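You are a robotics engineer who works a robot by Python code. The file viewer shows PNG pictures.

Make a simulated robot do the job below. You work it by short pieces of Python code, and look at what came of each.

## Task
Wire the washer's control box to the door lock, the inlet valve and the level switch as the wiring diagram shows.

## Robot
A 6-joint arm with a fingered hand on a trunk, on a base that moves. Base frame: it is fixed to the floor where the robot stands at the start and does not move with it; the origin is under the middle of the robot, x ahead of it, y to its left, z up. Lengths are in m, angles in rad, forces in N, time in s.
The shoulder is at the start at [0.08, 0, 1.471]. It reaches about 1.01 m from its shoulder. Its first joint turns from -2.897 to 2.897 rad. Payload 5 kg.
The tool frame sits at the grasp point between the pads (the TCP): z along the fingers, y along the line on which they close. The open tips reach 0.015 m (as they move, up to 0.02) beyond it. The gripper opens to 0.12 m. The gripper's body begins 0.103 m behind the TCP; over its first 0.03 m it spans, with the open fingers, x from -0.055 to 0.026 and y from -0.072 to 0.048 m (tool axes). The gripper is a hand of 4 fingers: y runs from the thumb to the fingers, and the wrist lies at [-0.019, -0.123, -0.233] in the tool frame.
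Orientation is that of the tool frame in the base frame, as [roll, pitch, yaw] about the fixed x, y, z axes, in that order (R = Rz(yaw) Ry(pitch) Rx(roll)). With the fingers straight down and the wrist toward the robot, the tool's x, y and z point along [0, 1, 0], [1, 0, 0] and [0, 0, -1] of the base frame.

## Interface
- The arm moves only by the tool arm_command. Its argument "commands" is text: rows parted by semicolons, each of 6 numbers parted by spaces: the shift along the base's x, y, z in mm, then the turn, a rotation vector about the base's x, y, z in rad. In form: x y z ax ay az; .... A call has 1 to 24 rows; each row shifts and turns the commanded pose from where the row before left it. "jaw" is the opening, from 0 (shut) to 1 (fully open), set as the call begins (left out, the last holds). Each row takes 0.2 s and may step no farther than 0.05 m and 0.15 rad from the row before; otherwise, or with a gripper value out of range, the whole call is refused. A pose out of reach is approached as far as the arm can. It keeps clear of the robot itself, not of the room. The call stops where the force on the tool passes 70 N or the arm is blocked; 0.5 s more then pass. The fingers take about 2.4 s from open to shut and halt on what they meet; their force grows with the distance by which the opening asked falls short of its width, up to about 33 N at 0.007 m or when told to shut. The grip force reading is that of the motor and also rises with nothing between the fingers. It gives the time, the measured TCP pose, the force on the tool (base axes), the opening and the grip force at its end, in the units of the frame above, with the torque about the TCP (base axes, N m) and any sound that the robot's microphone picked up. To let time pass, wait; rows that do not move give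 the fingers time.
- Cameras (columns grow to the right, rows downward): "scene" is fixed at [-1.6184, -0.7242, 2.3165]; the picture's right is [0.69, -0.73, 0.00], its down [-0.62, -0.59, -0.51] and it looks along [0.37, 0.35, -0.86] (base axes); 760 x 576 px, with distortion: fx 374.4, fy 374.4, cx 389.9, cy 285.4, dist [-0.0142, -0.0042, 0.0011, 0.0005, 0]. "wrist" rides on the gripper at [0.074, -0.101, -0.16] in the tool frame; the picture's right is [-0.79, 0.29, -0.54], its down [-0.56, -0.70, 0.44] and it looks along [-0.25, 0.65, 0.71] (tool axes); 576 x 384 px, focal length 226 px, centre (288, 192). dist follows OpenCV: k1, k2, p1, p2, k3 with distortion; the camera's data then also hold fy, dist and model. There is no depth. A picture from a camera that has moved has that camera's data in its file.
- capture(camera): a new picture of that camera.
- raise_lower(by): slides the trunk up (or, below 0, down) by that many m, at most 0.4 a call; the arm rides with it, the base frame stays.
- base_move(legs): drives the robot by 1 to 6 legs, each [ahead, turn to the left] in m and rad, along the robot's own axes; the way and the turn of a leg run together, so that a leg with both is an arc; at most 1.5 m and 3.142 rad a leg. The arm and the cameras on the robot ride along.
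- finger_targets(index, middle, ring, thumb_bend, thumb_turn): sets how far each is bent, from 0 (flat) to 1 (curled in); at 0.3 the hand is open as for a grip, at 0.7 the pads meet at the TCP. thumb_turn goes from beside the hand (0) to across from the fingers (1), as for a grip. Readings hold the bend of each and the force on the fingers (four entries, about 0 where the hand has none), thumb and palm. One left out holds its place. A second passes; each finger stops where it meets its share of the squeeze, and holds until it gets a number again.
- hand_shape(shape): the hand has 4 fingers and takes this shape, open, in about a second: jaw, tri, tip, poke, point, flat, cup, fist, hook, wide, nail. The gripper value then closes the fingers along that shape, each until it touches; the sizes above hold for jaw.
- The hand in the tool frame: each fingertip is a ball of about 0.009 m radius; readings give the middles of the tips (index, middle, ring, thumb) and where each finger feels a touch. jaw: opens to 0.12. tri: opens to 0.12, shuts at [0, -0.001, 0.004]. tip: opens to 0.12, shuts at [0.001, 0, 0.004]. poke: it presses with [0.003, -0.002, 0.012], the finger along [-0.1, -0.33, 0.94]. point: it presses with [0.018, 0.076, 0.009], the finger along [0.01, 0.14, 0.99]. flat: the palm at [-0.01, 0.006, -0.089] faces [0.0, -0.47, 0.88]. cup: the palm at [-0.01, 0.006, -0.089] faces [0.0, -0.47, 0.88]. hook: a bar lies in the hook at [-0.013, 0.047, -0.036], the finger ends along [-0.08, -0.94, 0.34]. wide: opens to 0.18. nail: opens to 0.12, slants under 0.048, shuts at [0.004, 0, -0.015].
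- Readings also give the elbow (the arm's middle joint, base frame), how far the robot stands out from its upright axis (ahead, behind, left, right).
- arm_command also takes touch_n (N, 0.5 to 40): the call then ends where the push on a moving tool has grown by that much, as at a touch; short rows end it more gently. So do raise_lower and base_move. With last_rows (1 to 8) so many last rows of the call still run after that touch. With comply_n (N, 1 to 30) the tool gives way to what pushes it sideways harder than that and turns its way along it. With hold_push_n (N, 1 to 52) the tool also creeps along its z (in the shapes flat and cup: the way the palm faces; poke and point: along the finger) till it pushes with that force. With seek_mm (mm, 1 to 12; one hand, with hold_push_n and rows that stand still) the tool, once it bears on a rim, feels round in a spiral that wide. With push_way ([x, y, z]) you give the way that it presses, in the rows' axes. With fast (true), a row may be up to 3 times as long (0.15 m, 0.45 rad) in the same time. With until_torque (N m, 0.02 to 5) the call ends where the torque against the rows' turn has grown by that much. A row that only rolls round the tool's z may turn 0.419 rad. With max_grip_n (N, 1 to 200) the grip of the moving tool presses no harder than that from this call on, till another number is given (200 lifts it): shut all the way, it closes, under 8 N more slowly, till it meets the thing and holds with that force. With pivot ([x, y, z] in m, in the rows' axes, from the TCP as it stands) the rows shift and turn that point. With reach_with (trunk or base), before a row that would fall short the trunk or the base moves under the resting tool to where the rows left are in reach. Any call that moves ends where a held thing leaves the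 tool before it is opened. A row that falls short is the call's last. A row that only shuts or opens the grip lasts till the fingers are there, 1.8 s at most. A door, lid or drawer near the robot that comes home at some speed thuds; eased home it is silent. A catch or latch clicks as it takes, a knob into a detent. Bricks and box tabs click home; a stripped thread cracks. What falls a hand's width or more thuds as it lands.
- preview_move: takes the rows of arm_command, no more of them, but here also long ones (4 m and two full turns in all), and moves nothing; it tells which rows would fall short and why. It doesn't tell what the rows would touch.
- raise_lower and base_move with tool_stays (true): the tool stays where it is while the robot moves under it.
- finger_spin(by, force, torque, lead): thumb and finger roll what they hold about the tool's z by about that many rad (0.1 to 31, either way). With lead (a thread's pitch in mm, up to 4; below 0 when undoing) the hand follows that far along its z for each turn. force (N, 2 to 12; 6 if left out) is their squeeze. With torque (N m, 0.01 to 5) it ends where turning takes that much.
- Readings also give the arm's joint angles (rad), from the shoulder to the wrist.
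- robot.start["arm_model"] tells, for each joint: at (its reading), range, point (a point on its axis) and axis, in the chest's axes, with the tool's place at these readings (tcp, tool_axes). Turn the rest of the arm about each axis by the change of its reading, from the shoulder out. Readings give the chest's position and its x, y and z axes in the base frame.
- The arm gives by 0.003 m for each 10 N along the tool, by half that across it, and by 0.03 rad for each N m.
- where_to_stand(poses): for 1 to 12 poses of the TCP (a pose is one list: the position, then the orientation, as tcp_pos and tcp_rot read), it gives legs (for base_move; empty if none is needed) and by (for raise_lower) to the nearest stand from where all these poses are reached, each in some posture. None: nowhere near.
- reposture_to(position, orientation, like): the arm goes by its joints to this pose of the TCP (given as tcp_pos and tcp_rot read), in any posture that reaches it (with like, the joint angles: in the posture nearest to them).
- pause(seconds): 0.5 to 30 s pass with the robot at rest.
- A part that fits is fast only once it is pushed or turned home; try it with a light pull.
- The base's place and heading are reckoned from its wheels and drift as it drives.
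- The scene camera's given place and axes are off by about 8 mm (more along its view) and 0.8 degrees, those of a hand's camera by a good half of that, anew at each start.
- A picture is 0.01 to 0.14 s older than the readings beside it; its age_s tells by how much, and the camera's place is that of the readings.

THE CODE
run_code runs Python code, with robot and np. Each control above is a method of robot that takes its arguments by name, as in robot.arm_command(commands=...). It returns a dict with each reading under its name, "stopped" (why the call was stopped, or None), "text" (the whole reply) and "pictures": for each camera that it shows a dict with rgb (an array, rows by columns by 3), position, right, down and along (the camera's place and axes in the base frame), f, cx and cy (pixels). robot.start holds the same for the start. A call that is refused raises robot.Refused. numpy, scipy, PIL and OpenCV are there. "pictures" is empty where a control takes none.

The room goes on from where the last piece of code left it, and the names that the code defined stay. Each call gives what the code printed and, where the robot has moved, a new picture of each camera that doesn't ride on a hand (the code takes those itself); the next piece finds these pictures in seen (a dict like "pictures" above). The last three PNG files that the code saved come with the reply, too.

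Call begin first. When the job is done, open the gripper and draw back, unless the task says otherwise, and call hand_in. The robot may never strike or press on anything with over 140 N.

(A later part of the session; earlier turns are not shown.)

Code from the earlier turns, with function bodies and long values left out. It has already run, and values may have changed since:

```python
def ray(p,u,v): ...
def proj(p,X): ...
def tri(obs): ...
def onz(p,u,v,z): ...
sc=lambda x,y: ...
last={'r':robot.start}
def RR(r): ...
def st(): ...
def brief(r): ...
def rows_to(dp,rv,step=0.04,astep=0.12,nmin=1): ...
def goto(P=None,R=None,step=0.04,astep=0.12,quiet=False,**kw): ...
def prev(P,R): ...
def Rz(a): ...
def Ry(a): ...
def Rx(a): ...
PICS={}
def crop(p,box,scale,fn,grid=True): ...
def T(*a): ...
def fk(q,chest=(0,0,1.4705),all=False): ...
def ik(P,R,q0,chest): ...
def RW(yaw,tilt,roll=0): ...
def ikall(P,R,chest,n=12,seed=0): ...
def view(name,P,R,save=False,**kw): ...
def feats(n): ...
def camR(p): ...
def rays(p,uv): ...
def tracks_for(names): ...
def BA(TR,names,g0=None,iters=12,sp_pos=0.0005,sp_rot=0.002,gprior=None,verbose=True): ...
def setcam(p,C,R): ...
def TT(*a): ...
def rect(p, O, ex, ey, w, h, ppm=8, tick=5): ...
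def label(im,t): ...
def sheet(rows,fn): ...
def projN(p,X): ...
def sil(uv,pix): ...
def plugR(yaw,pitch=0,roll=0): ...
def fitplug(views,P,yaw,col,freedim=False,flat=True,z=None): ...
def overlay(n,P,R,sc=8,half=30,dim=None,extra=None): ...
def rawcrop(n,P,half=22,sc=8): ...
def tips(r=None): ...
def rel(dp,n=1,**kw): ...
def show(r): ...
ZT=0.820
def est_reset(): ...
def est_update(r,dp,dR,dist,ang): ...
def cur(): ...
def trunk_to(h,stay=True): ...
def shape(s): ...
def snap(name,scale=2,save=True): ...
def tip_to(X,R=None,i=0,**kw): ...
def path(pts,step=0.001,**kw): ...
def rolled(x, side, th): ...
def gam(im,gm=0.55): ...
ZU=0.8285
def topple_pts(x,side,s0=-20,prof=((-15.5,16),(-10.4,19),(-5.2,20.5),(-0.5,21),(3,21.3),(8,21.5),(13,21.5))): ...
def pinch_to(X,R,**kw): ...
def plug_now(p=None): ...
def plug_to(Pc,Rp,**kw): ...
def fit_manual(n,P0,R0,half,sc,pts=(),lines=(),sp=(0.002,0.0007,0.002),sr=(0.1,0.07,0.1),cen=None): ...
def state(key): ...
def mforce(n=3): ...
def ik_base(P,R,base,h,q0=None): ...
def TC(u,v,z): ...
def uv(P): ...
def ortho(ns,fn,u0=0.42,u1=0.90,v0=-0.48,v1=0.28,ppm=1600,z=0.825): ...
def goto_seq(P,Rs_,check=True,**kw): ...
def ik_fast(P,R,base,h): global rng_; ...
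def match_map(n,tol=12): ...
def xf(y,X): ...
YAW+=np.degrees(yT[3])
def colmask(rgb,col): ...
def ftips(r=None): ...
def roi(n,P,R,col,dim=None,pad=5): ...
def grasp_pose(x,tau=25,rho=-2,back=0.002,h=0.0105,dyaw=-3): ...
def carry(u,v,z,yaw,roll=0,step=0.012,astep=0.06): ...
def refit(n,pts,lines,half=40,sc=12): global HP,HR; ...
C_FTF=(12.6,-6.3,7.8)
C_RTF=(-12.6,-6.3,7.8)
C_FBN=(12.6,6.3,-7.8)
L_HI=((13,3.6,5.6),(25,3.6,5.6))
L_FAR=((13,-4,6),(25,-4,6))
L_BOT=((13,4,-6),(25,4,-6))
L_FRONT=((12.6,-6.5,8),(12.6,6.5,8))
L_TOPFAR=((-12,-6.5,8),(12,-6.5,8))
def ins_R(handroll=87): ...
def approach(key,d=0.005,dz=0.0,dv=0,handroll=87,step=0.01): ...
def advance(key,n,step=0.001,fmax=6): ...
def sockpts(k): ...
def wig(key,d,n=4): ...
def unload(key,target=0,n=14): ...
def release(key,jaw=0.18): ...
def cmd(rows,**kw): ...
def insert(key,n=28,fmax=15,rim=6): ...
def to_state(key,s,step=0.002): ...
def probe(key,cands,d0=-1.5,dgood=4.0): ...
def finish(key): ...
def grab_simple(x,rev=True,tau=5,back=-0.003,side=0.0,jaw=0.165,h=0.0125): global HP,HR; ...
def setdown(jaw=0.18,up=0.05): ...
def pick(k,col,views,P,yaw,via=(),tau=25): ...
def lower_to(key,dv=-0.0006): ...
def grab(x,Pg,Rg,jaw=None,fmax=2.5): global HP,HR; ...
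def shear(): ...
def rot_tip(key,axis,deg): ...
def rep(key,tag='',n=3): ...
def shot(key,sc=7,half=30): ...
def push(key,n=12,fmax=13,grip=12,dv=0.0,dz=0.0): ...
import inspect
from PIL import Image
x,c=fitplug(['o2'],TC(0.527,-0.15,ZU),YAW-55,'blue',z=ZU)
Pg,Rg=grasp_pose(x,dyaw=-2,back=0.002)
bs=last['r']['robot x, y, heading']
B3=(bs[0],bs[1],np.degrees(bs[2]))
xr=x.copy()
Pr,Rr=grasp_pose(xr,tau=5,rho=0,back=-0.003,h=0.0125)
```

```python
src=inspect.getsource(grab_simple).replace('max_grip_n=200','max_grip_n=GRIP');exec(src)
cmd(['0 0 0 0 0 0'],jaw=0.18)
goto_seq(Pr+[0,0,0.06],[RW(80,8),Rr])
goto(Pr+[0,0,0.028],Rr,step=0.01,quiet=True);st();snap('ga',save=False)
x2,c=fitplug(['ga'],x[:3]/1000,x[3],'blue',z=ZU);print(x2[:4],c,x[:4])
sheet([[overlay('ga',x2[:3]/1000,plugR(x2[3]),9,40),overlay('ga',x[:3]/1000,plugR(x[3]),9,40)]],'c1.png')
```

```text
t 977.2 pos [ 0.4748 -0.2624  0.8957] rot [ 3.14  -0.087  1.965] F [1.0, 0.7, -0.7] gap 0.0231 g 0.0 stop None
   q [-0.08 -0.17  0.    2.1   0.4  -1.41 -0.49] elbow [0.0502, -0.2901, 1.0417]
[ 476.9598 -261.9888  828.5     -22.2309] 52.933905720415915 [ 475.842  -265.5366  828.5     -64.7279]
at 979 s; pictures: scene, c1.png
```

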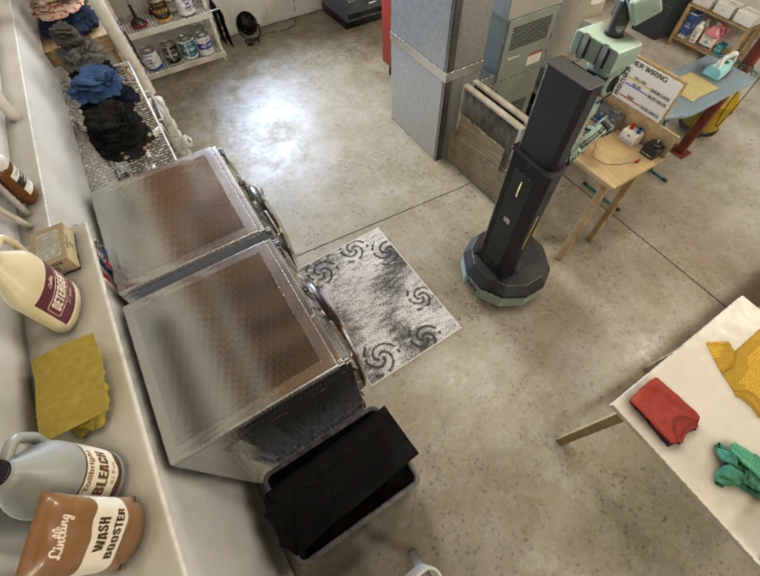

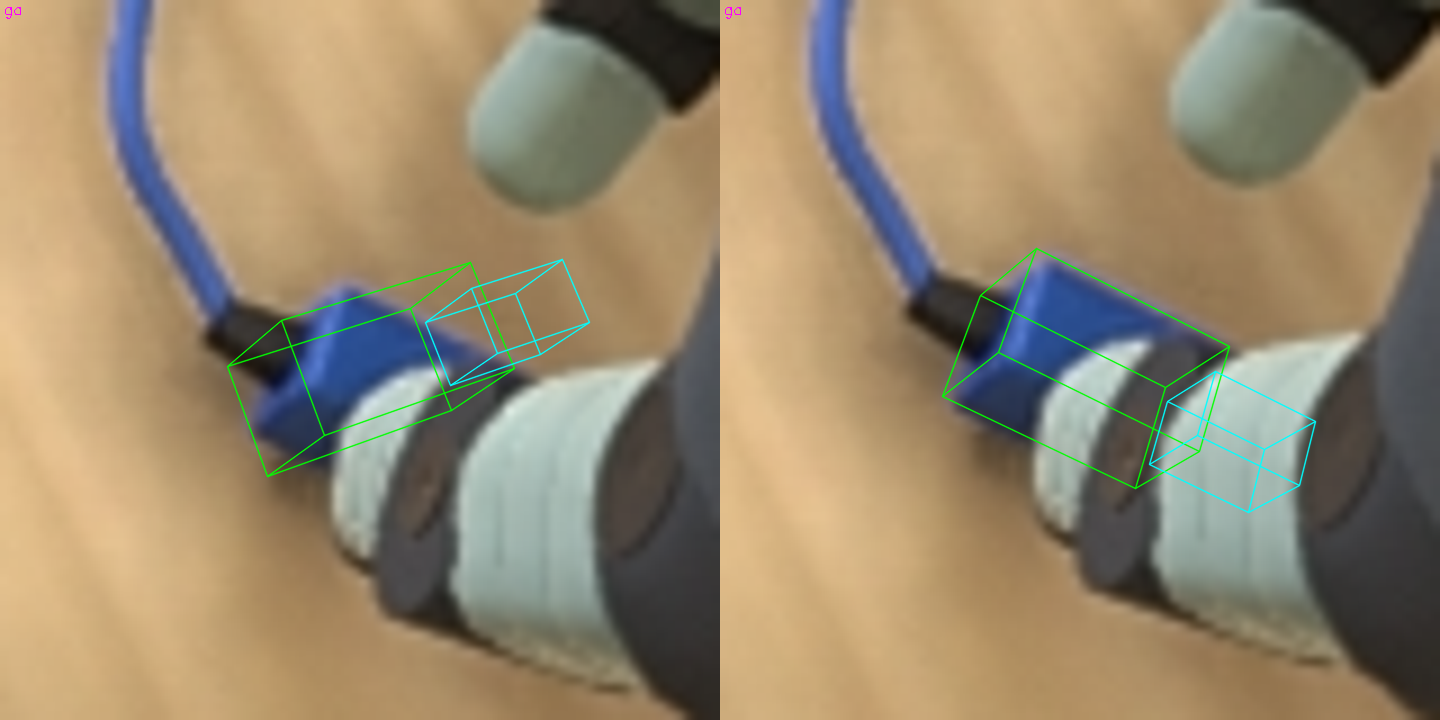

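```python
x[:3]+=plugR(x[3])[:,0]*1.0
grab_simple(x);print(shear())
```

```text
t 980.0 pos [ 0.4771 -0.2664  0.8626] rot [ 3.14  -0.09   1.957] F [-0.3, -0.4, -0.4] gap 0.0192 g 0.1 stop None
   q [-0.07 -0.18  0.    2.02  0.4  -1.32 -0.53] elbow [0.0432, -0.2888, 1.0411]
[0.0225 0.0242] [0.1, 0.0, 0.0, 0.1, 0.0, 0.0]
[0.0206 0.0223] [0.0, 0.0, 0.0, 0.0, 0.0, 0.0]
[0.0174 0.0191] [0.0, 0.0, 0.0, 0.1, 0.1, 0.1]
[0.0159 0.0176] [0.0, 0.0, 0.0, 0.0, 0.0, 0.0]
[0.013  0.0147] [0.0, 0.1, 0.0, 0.0, 0.0, 0.0]
[0.0118 0.0135] [0.0, 0.0, 0.0, 0.1, 0.0, 0.0]
0.0101 [12.3, 0.0, 0.1, 0.1, 12.3, 0.0]
0.0101 [12.3, 0.0, 0.0, 0.0, 12.3, 0.1]
HP [-0.0026 -0.0002  0.0076]
2.3
at 988 s; pictures: scene, c1.png
```

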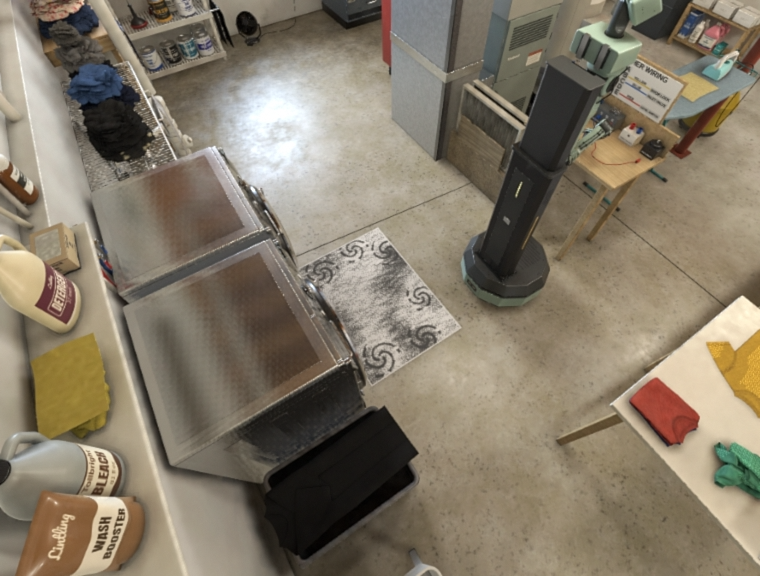

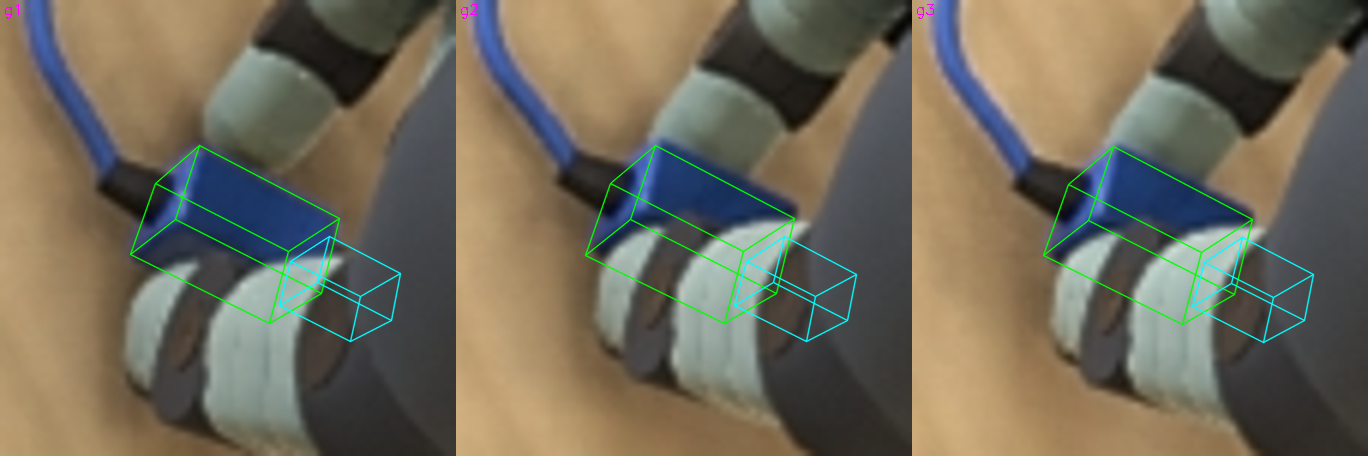

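```python
carry(0.565,-0.14,0.841,0,0,step=0.004,astep=0.05);st();snap('h0',save=False);print(shear())
setdown()
view('o2',TC(0.60,-0.19,0.95),RW(110,8))
x,c=fitplug(['o2'],TC(0.565,-0.14,ZU),YAW-3,'blue',z=ZU);print(x[:4],c,uv(x[:3]/1000))
sheet([[overlay('h0',*plug_now(PICS['h0']),8,40),overlay('o2',x[:3]/1000,plugR(x[3]),8,40)]],'c1.png')
Image.fromarray(PICS['o2']['rgb']).resize((1152,768),Image.BICUBIC).save('c2.png')
```

```text
t 991.8 pos [ 0.517  -0.264   0.8475] rot [-3.141 -0.084  2.855] F [0.0, -0.6, -1.2] gap 0.0101 g 14.1 stop None
   q [-0.03  0.18  0.    1.58  0.66 -1.74 -1.35] elbow [0.1865, -0.3205, 1.0546]
2.3
down 0.8274232043314885 [ 0.2392 -0.2315  2.22  ]
o2 [ 0.54   -0.3233  0.9502] [ 0.07  0.07  0.    2.01  0.48 -1.6  -0.48] 1.449
[ 517.4697 -268.2409  828.5     -18.7723] 1.9812796803371606 [ 0.5651 -0.143   0.8285]
at 1004 s; pictures: scene, c1.png, c2.png
```

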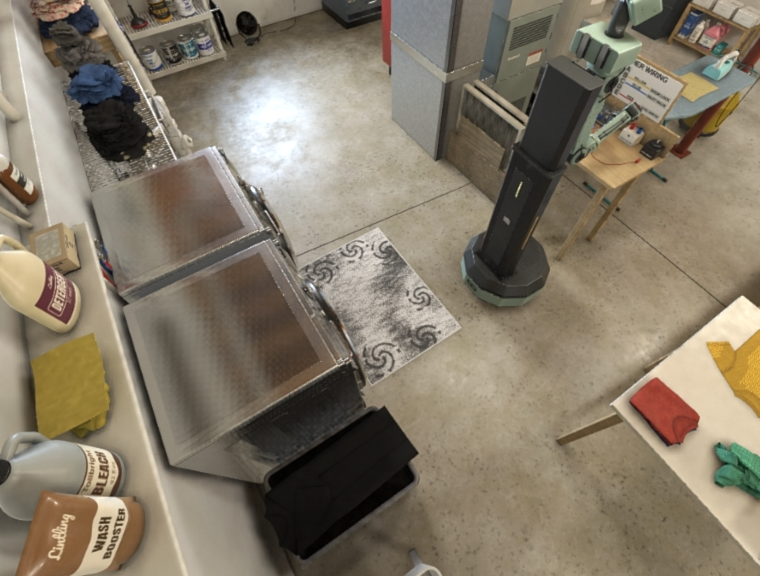

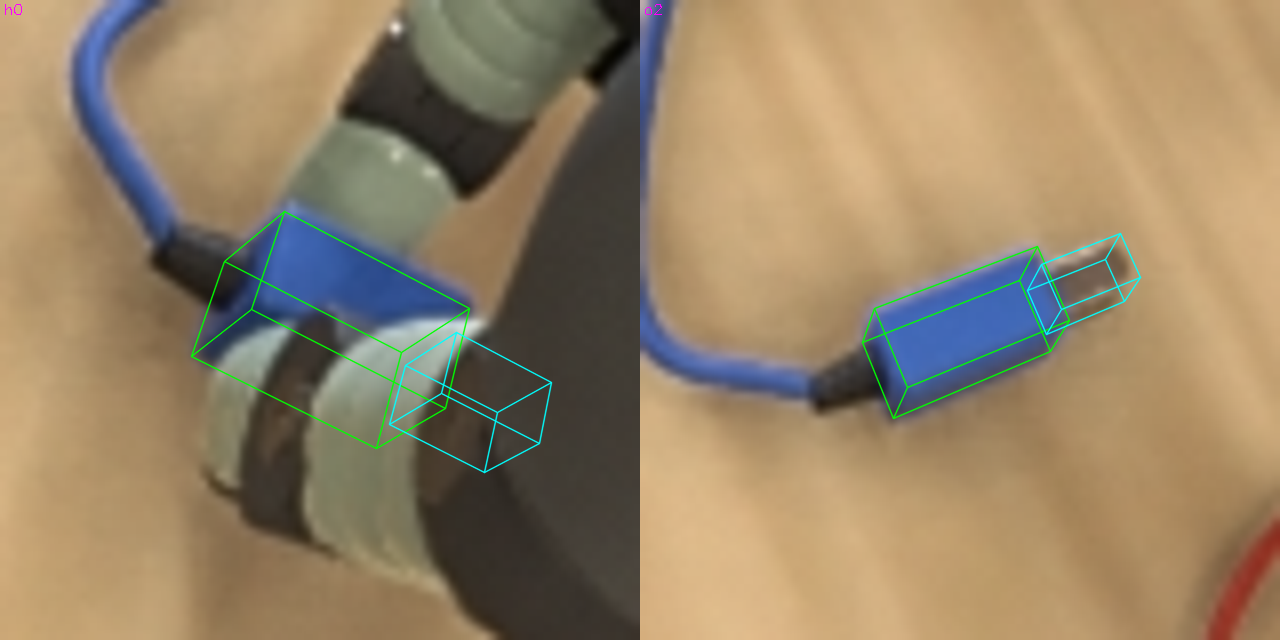

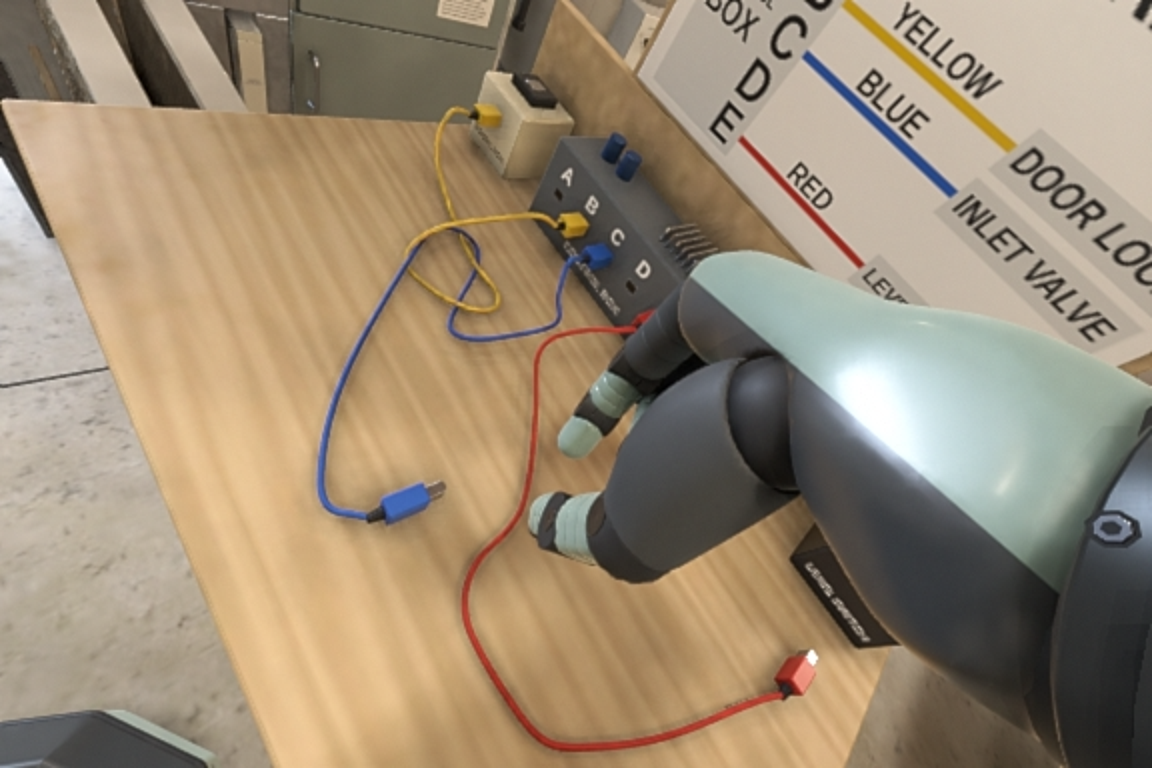

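```python
trunk_to(1.49)
goto_seq(TC(0.565,-0.143,0.92),[RW(55,12),RW(10,20)])
x=pick('b1','blue',['o2'],x[:3]/1000,x[3])
```

```text
chest [0.0014, -0.276, 1.4899] None
t 1009.4 pos [ 0.5162 -0.269   0.9188] rot [-3.139 -0.351  0.175] F [0.2, -0.2, -0.4] gap 0.0235 g 0.0 stop None
   q [-0.63 -0.08  0.    1.92 -0.7  -1.63  1.78] elbow [0.0828, -0.2899, 1.0814]
[ 517.4697 -268.2409  828.5     -18.7723] 1.981279680336839 [ 0.5651 -0.143   0.8285]
t 1011.3 pos [ 0.5139 -0.2683  0.8713] rot [ 3.104 -0.436 -0.372] F [0.3, 0.7, -0.6] gap 0.0235 g 0.0 stop None
   q [-0.72  0.1   0.    1.53 -0.77 -1.87  2.43] elbow [0.1466, -0.2586, 1.0896]
[ 517.5046 -267.0355  828.5     -18.6209] 16.207519443405822
at 1013 s; pictures: scene, c1.png
```

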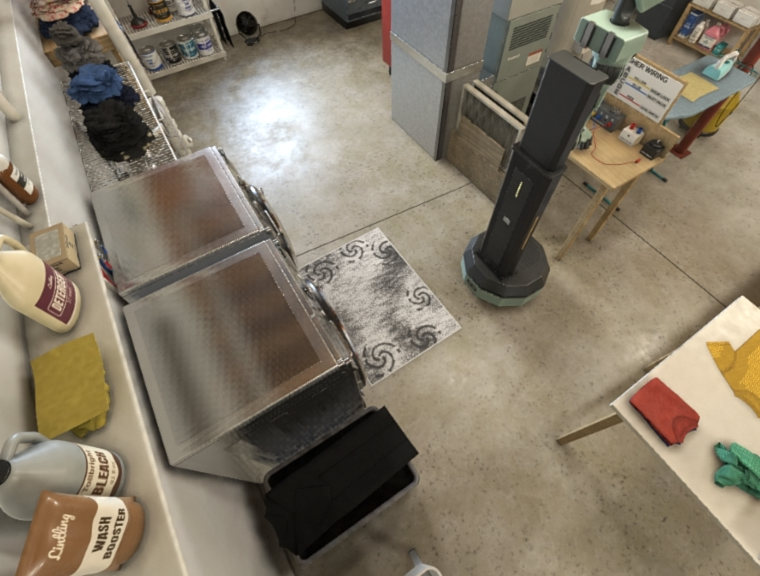

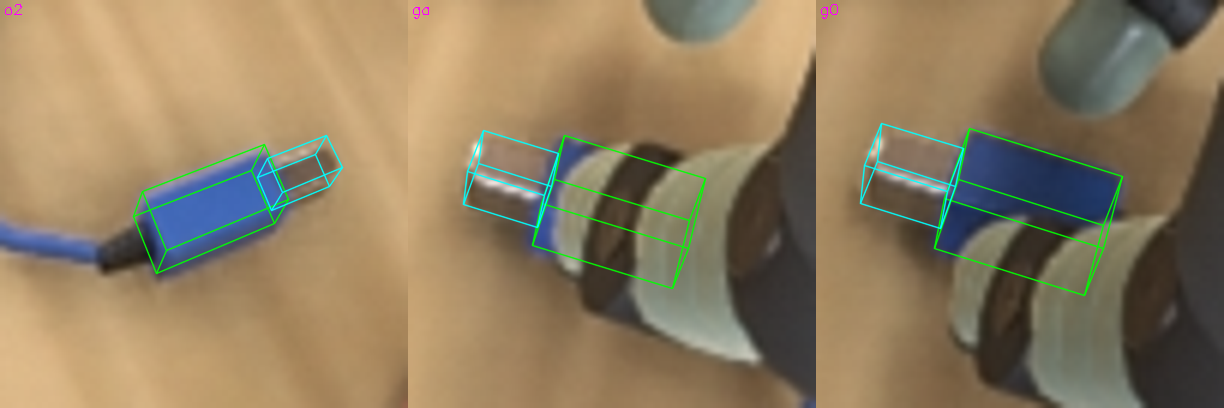

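```python
Pg,Rg=grasp_pose(x,dyaw=-2,back=0.002);grab(x,Pg,Rg,fmax=2.0);print(shear())
print(C_FTF,C_RTF,C_FBN,L_HI,L_FAR,L_BOT,L_TOPFAR,L_FRONT)
```

```text
[0.0145 0.0149] [-0.  -0.   0.3] [0.0, 0.0, 0.0, 0.0, 0.0, 0.1]
[0.0132 0.0137] [-0.4  0.2  0.8] [0.0, 0.1, 0.0, 0.0, 1.1, 0.0]
[0.0127 0.0131] [-0.2  0.5  4. ] [0.0, 0.0, 0.0, 0.0, 2.9, 0.0]
t 1021.1 pos [ 0.5126 -0.2665  0.8359] rot [ 3.106 -0.434 -0.347] F [0.1, -0.2, 2.6] gap 0.011 g 11.6 stop None
   ff [10.4, 0.1, 0.0, 0.1, 12.4, 0.0] tips [[0.5125, -0.2803, 0.8337], [0.5202, -0.2538, 0.8331]] {'mean force': [-0.42, 0.06, 2.61], 'touch': [[0.0016, 0.0078, 0.0038], None, None, [0.0006, -0.0085, 0.0043]]}
[[0.0032, 0.0129, 0.0044], [0.0014, -0.0146, 0.0032]]
t 1023.3 pos [ 0.5121 -0.2655  0.8469] rot [ 3.103 -0.432 -0.346] F [0.1, -0.4, -0.4] gap 0.0125 g 6.7 stop None
   ff [5.2, 0.0, 0.0, 0.1, 5.2, 0.0] tips [[0.5107, -0.2794, 0.8438], [0.5185, -0.2508, 0.8443]] {'mean force': [0.11, -0.17, -0.39], 'touch': [[0.0026, 0.0061, 0.0044], None, None, [0.0011, -0.008, 0.0036]]}
[[0.0018, 0.0134, 0.0048], [-0.0002, -0.0161, 0.0022]]
HP [ 0.0011 -0.0016  0.0087]
2.0
(12.6, -6.3, 7.8) (-12.6, -6.3, 7.8) (12.6, 6.3, -7.8) ((13, 3.6, 5.6), (25, 3.6, 5.6)) ((13, -4, 6), (25, -4, 6)) ((13, 4, -6), (25, 4, -6)) ((-12, -6.5, 8), (12, -6.5, 8)) ((12.6, -6.5, 8), (12.6, 6.5, 8))
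at 1023 s; pictures: scene, c1.png, c2.png
```

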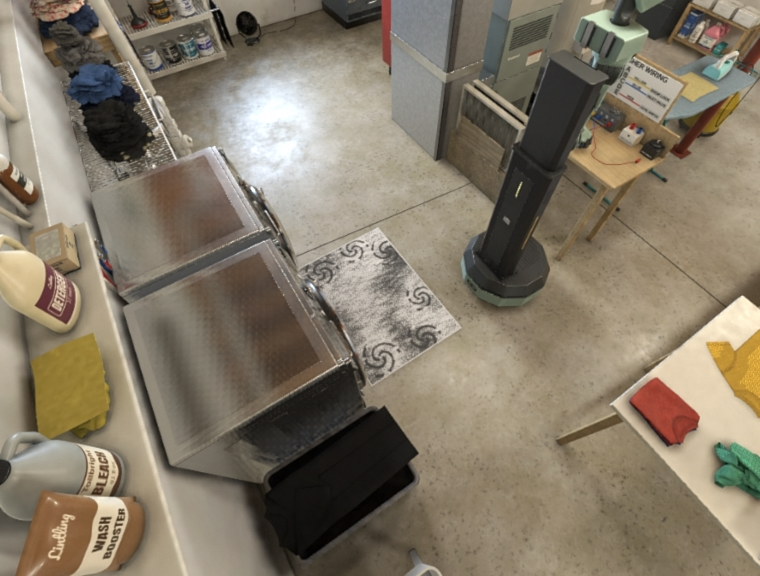

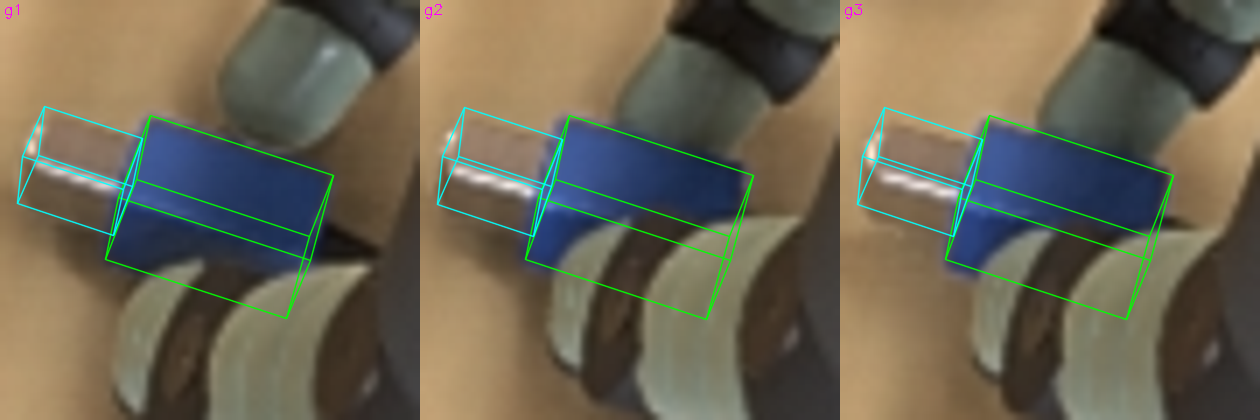

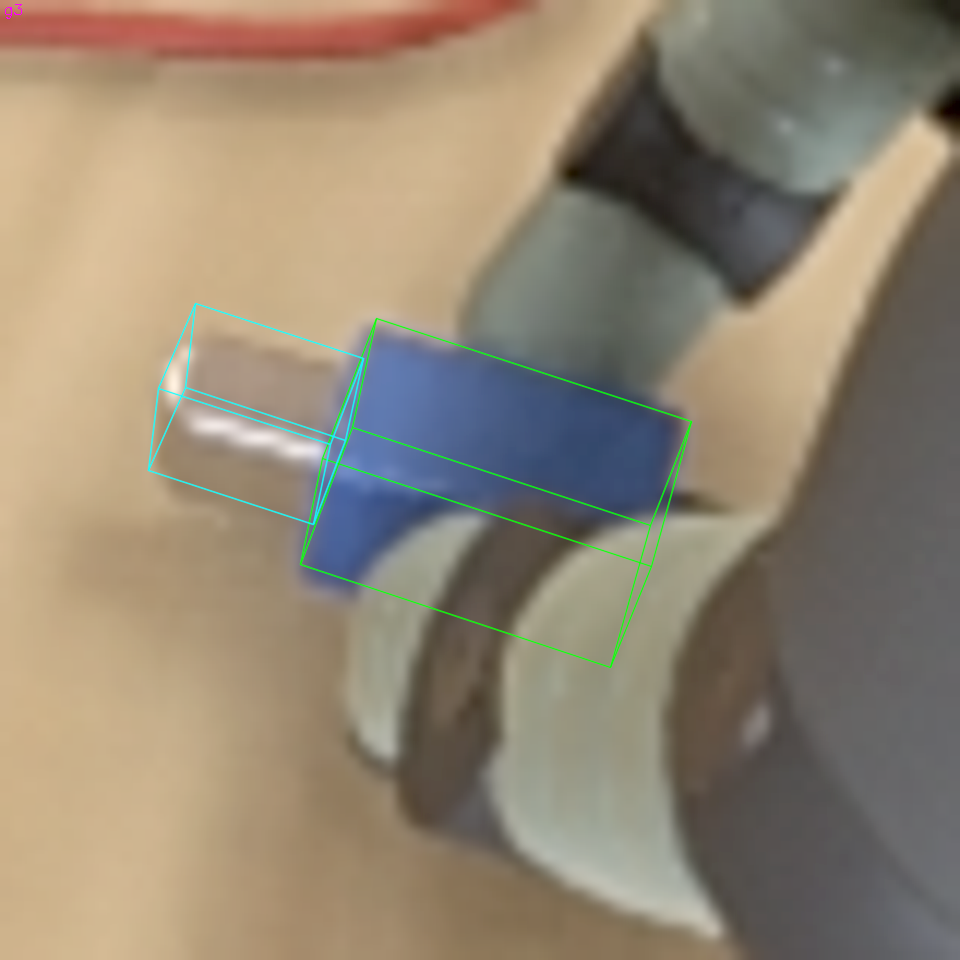

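```python
r=cmd(['0 0 0 0 0 0']*4,jaw=0,max_grip_n=14);r=st();show(r);print(ftips().tolist(),shear());snap('g3',save=False)
Image.fromarray(gam(overlay('g3',*plug_now(PICS['g3']),12,40),0.7)).save('c2.png')
```

```text
t 1024.9 pos [ 0.5121 -0.2655  0.8468] rot [ 3.103 -0.432 -0.346] F [-1.5, 0.3, 0.7] gap 0.0099 g 6.2 stop None
   ff [5.1, 0.0, 0.0, 0.0, 5.2, 0.0] tips [[0.5107, -0.2794, 0.8437], [0.5196, -0.2516, 0.8428]] {'mean force': [0.28, -0.46, -0.17], 'touch': [[0.002, 0.0054, 0.0042], None, None, [0.0011, -0.0082, 0.0037]]}
[[0.0018, 0.0134, 0.0048], [0.0004, -0.0158, 0.004]] 1.4
at 1025 s; pictures: scene, c2.png
```

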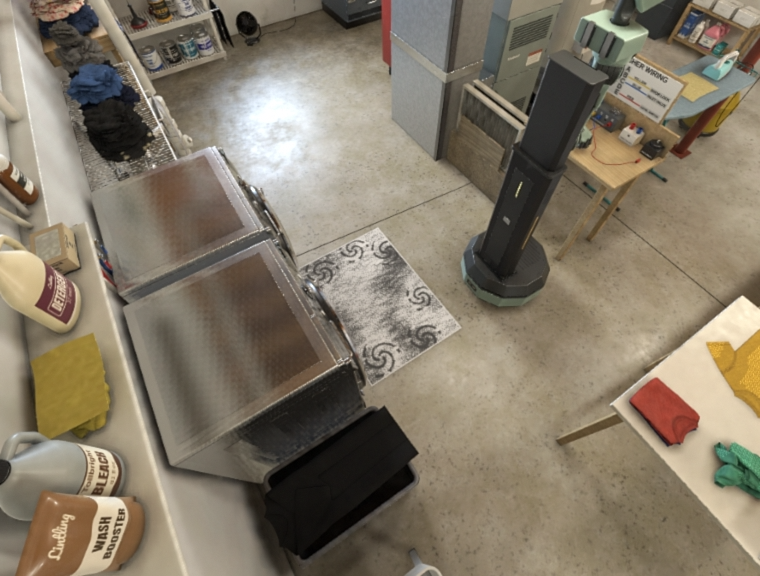

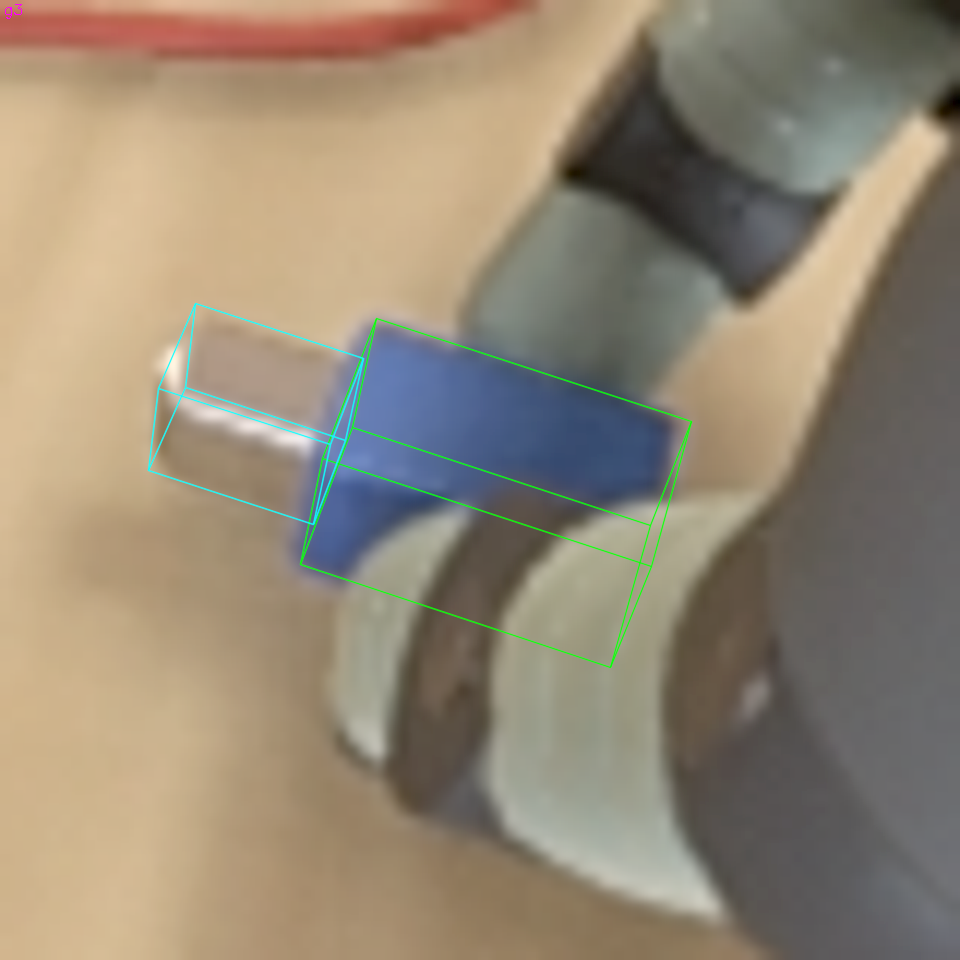

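```python
rel([0,0,-0.009],4)
for i in range(4):
    rel([0,0,-0.001]);F=mforce(2);print(F.round(1),last['r']['finger forces'])
    if F[2]>1.0: break
r=cmd(['0 0 0 0 0 0']*3,jaw=0.165);r=st();show(r);snap('g1',save=False)
x2,c=fitplug(['g1'],x[:3]/1000,x[3],'blue',z=ZU);print(x2[:4],c,x[:4])
sheet([[overlay('g1',x2[:3]/1000,plugR(x2[3]),8,36),overlay('g1',x[:3]/1000,plugR(x[3]),8,36)]],'c1.png')
print(ftips().tolist(), cur()[1].T@(x2[:3]/1000-cur()[0]))
```

```text
[ 0.3  0.1 -0.2] [5.1, 0.0, 0.0, 0.0, 5.1, 0.0]
[-0.1 -0.4  0.9] [5.3, 0.0, 0.1, 0.0, 6.1, 0.0]
[0.5 0.7 2.4] [12.0, 0.0, 0.1, 0.0, 14.2, 0.1]
t 1031.4 pos [ 0.5129 -0.2663  0.8359] rot [ 3.104 -0.434 -0.345] F [0.2, -0.2, 1.4] gap 0.0229 g 0.0 stop None
   ff [0.1, 0.0, 0.0, 0.0, 2.2, 0.1] tips [[0.5112, -0.2829, 0.8339], [0.5214, -0.249, 0.8334]] {'mean force': [0.1, -1.05, 2.34], 'touch': [None, None, None, [-0.0056, -0.0221, 0.0147]]}
[ 517.039  -268.8861  828.5     -18.2376] 15.059020202275097 [ 517.5046 -267.0355  828.5     -18.6966]
[[0.0028, 0.0161, 0.0041], [0.0009, -0.0192, 0.0024]] [0.0013 0.0006 0.0087]
at 1031 s; pictures: scene, c1.png
```

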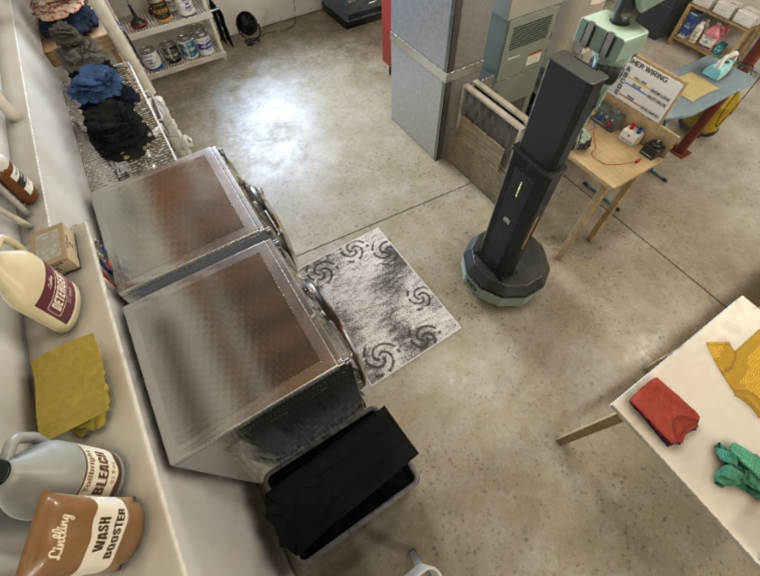

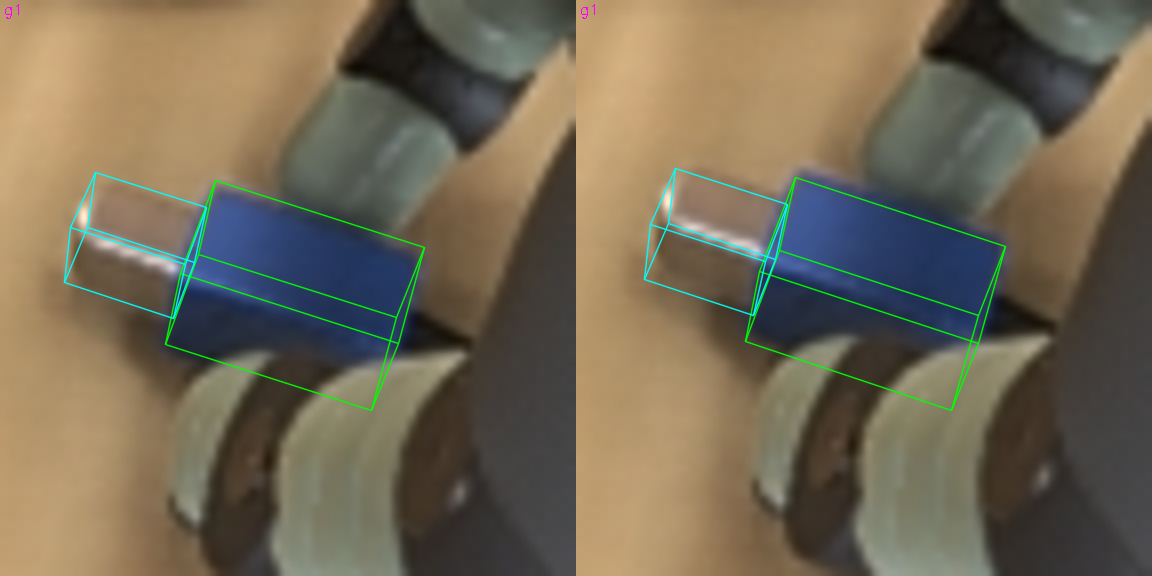

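```python
rel(np.array([0,0,0.0009])+cur()[1][:,1]*0.001);print(mforce(2),last['r']['finger forces'],tips()[[0,3],2]-ZT)
r=cmd(['0 0 0 0 0 0']*3,jaw=0,max_grip_n=14);r=st();show(r);print(ftips().tolist());snap('g2',save=False)
for i in range(3):
    r=rel([0,0,0.004],2);r=st();print(r['grasp_force'],r['finger forces'],ftips().tolist())
snap('g3',save=False)
p=PICS['g2'];HP=p['R'].T@(x2[:3]/1000-p['tcp']);HR=p['R'].T@plugR(x2[3]);print('HP',HP,shear())
Image.fromarray(gam(overlay('g3',*plug_now(PICS['g3']),12,40),0.7)).save('c2.png')
```

```text
[0.1048 0.0349 1.37  ] [0.0, 0.0, 0.0, 0.0, 1.7, 0.0] [0.0153 0.0132]
t 1034.4 pos [ 0.5121 -0.2661  0.8363] rot [ 3.103 -0.432 -0.345] F [0.0, -0.8, 0.6] gap 0.0118 g 6.5 stop None
   ff [5.8, 0.0, 0.1, 0.0, 6.4, 0.0] tips [[0.5108, -0.2817, 0.8331], [0.5179, -0.2533, 0.8328]] {'mean force': [-0.1, -0.22, 0.87], 'touch': [[0.0023, 0.0071, 0.0044], None, None, [0.0002, -0.0063, 0.0053]]}
[[0.0023, 0.0149, 0.0052], [-0.0004, -0.0141, 0.0031]]
7.0 [5.4, 0.0, 0.0, 0.1, 5.5, 0.0] [[0.0023, 0.0149, 0.0052], [-0.0004, -0.0141, 0.0031]]
6.0 [5.4, 0.0, 0.0, 0.0, 5.4, 0.0] [[0.0023, 0.0149, 0.0052], [0.001, -0.0132, 0.003]]
6.2 [5.4, 0.1, 0.0, 0.1, 5.4, 0.0] [[0.0023, 0.0149, 0.0052], [0.001, -0.0132, 0.003]]
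HP [0.0016 0.0002 0.0099] 1.3
at 1038 s; pictures: scene, c2.png
```

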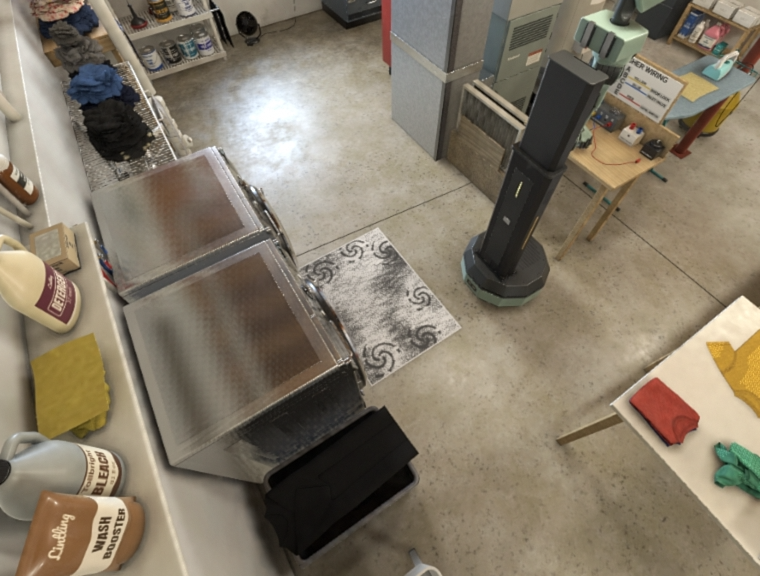

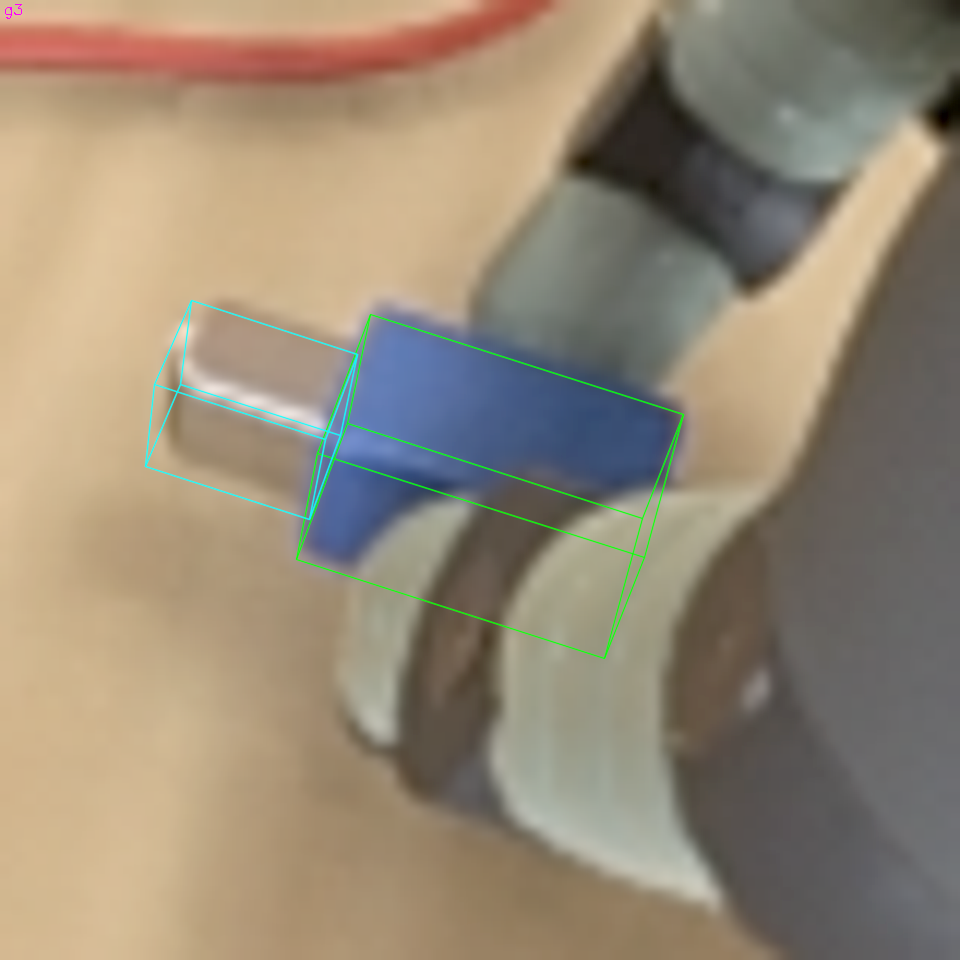

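```python
im=refit('g3',[(C_FTF,(378,305)),(C_RTF,(688,405)),(C_FBN,(303,548))],[(*L_HI,(195,386)),(*L_HI,(320,422)),(*L_FAR,(222,304)),(*L_FAR,(340,340)),(*L_BOT,(182,454)),(*L_BOT,(290,492)),(*L_TOPFAR,(440,321)),(*L_TOPFAR,(660,394)),(*L_FRONT,(350,370))])
Image.fromarray(gam(im,0.7)).save('c2.png')
carry(0.63,-0.19,0.875,0,20);print(mforce(2),last['r']['grasp_force'],shear())
trunk_to(1.37)
carry(0.69,-0.22,0.895,0,55);print(mforce(2),last['r']['grasp_force'],shear())
snap('h0',save=False);Image.fromarray(gam(overlay('h0',*plug_now(),12,40),0.7)).save('c1.png')
Image.fromarray(PICS['h0']['rgb']).resize((1152,768),Image.BICUBIC).save('c3.png')
```

```text
d [-0.23 -0.23  0.62] [-3.1  0.6 -0.3] res [0.5 0.3 0.  0.2 0.6 1.3 0.2 0.6 1.2 0.9 1.3 0.7 0.5 0.1 0.1]
HP [0.0017 0.0011 0.0092] hand rel plug (roll,-tilt,yaw) [  1.2 -25.3  -2.1]
t 1040.3 pos [ 0.5643 -0.3296  0.8814] rot [-2.738 -0.4   -0.435] F [0.4, 0.2, 0.3] gap 0.0125 g 6.2 stop None
   q [-0.34  0.02  0.    1.76 -0.41 -1.56  2.1 ] elbow [0.1259, -0.2906, 1.0861]
[ 0.4908  0.0535 -0.2   ] 6.4 1.3
chest [0.0027, -0.2753, 1.3697] None
t 1045.8 pos [ 0.6138 -0.3782  0.8988] rot [-2.129 -0.208 -0.62 ] F [0.5, 1.0, -0.6] gap 0.0088 g 6.1 stop None
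   q [ 0.12  0.2   0.    1.91  0.31 -1.8   1.91] elbow [0.1904, -0.3349, 0.9788]
[ 0.0208  0.2617 -0.54  ] 6.6 1.4
at 1047 s; pictures: scene, c2.png, c1.png, c3.png
```

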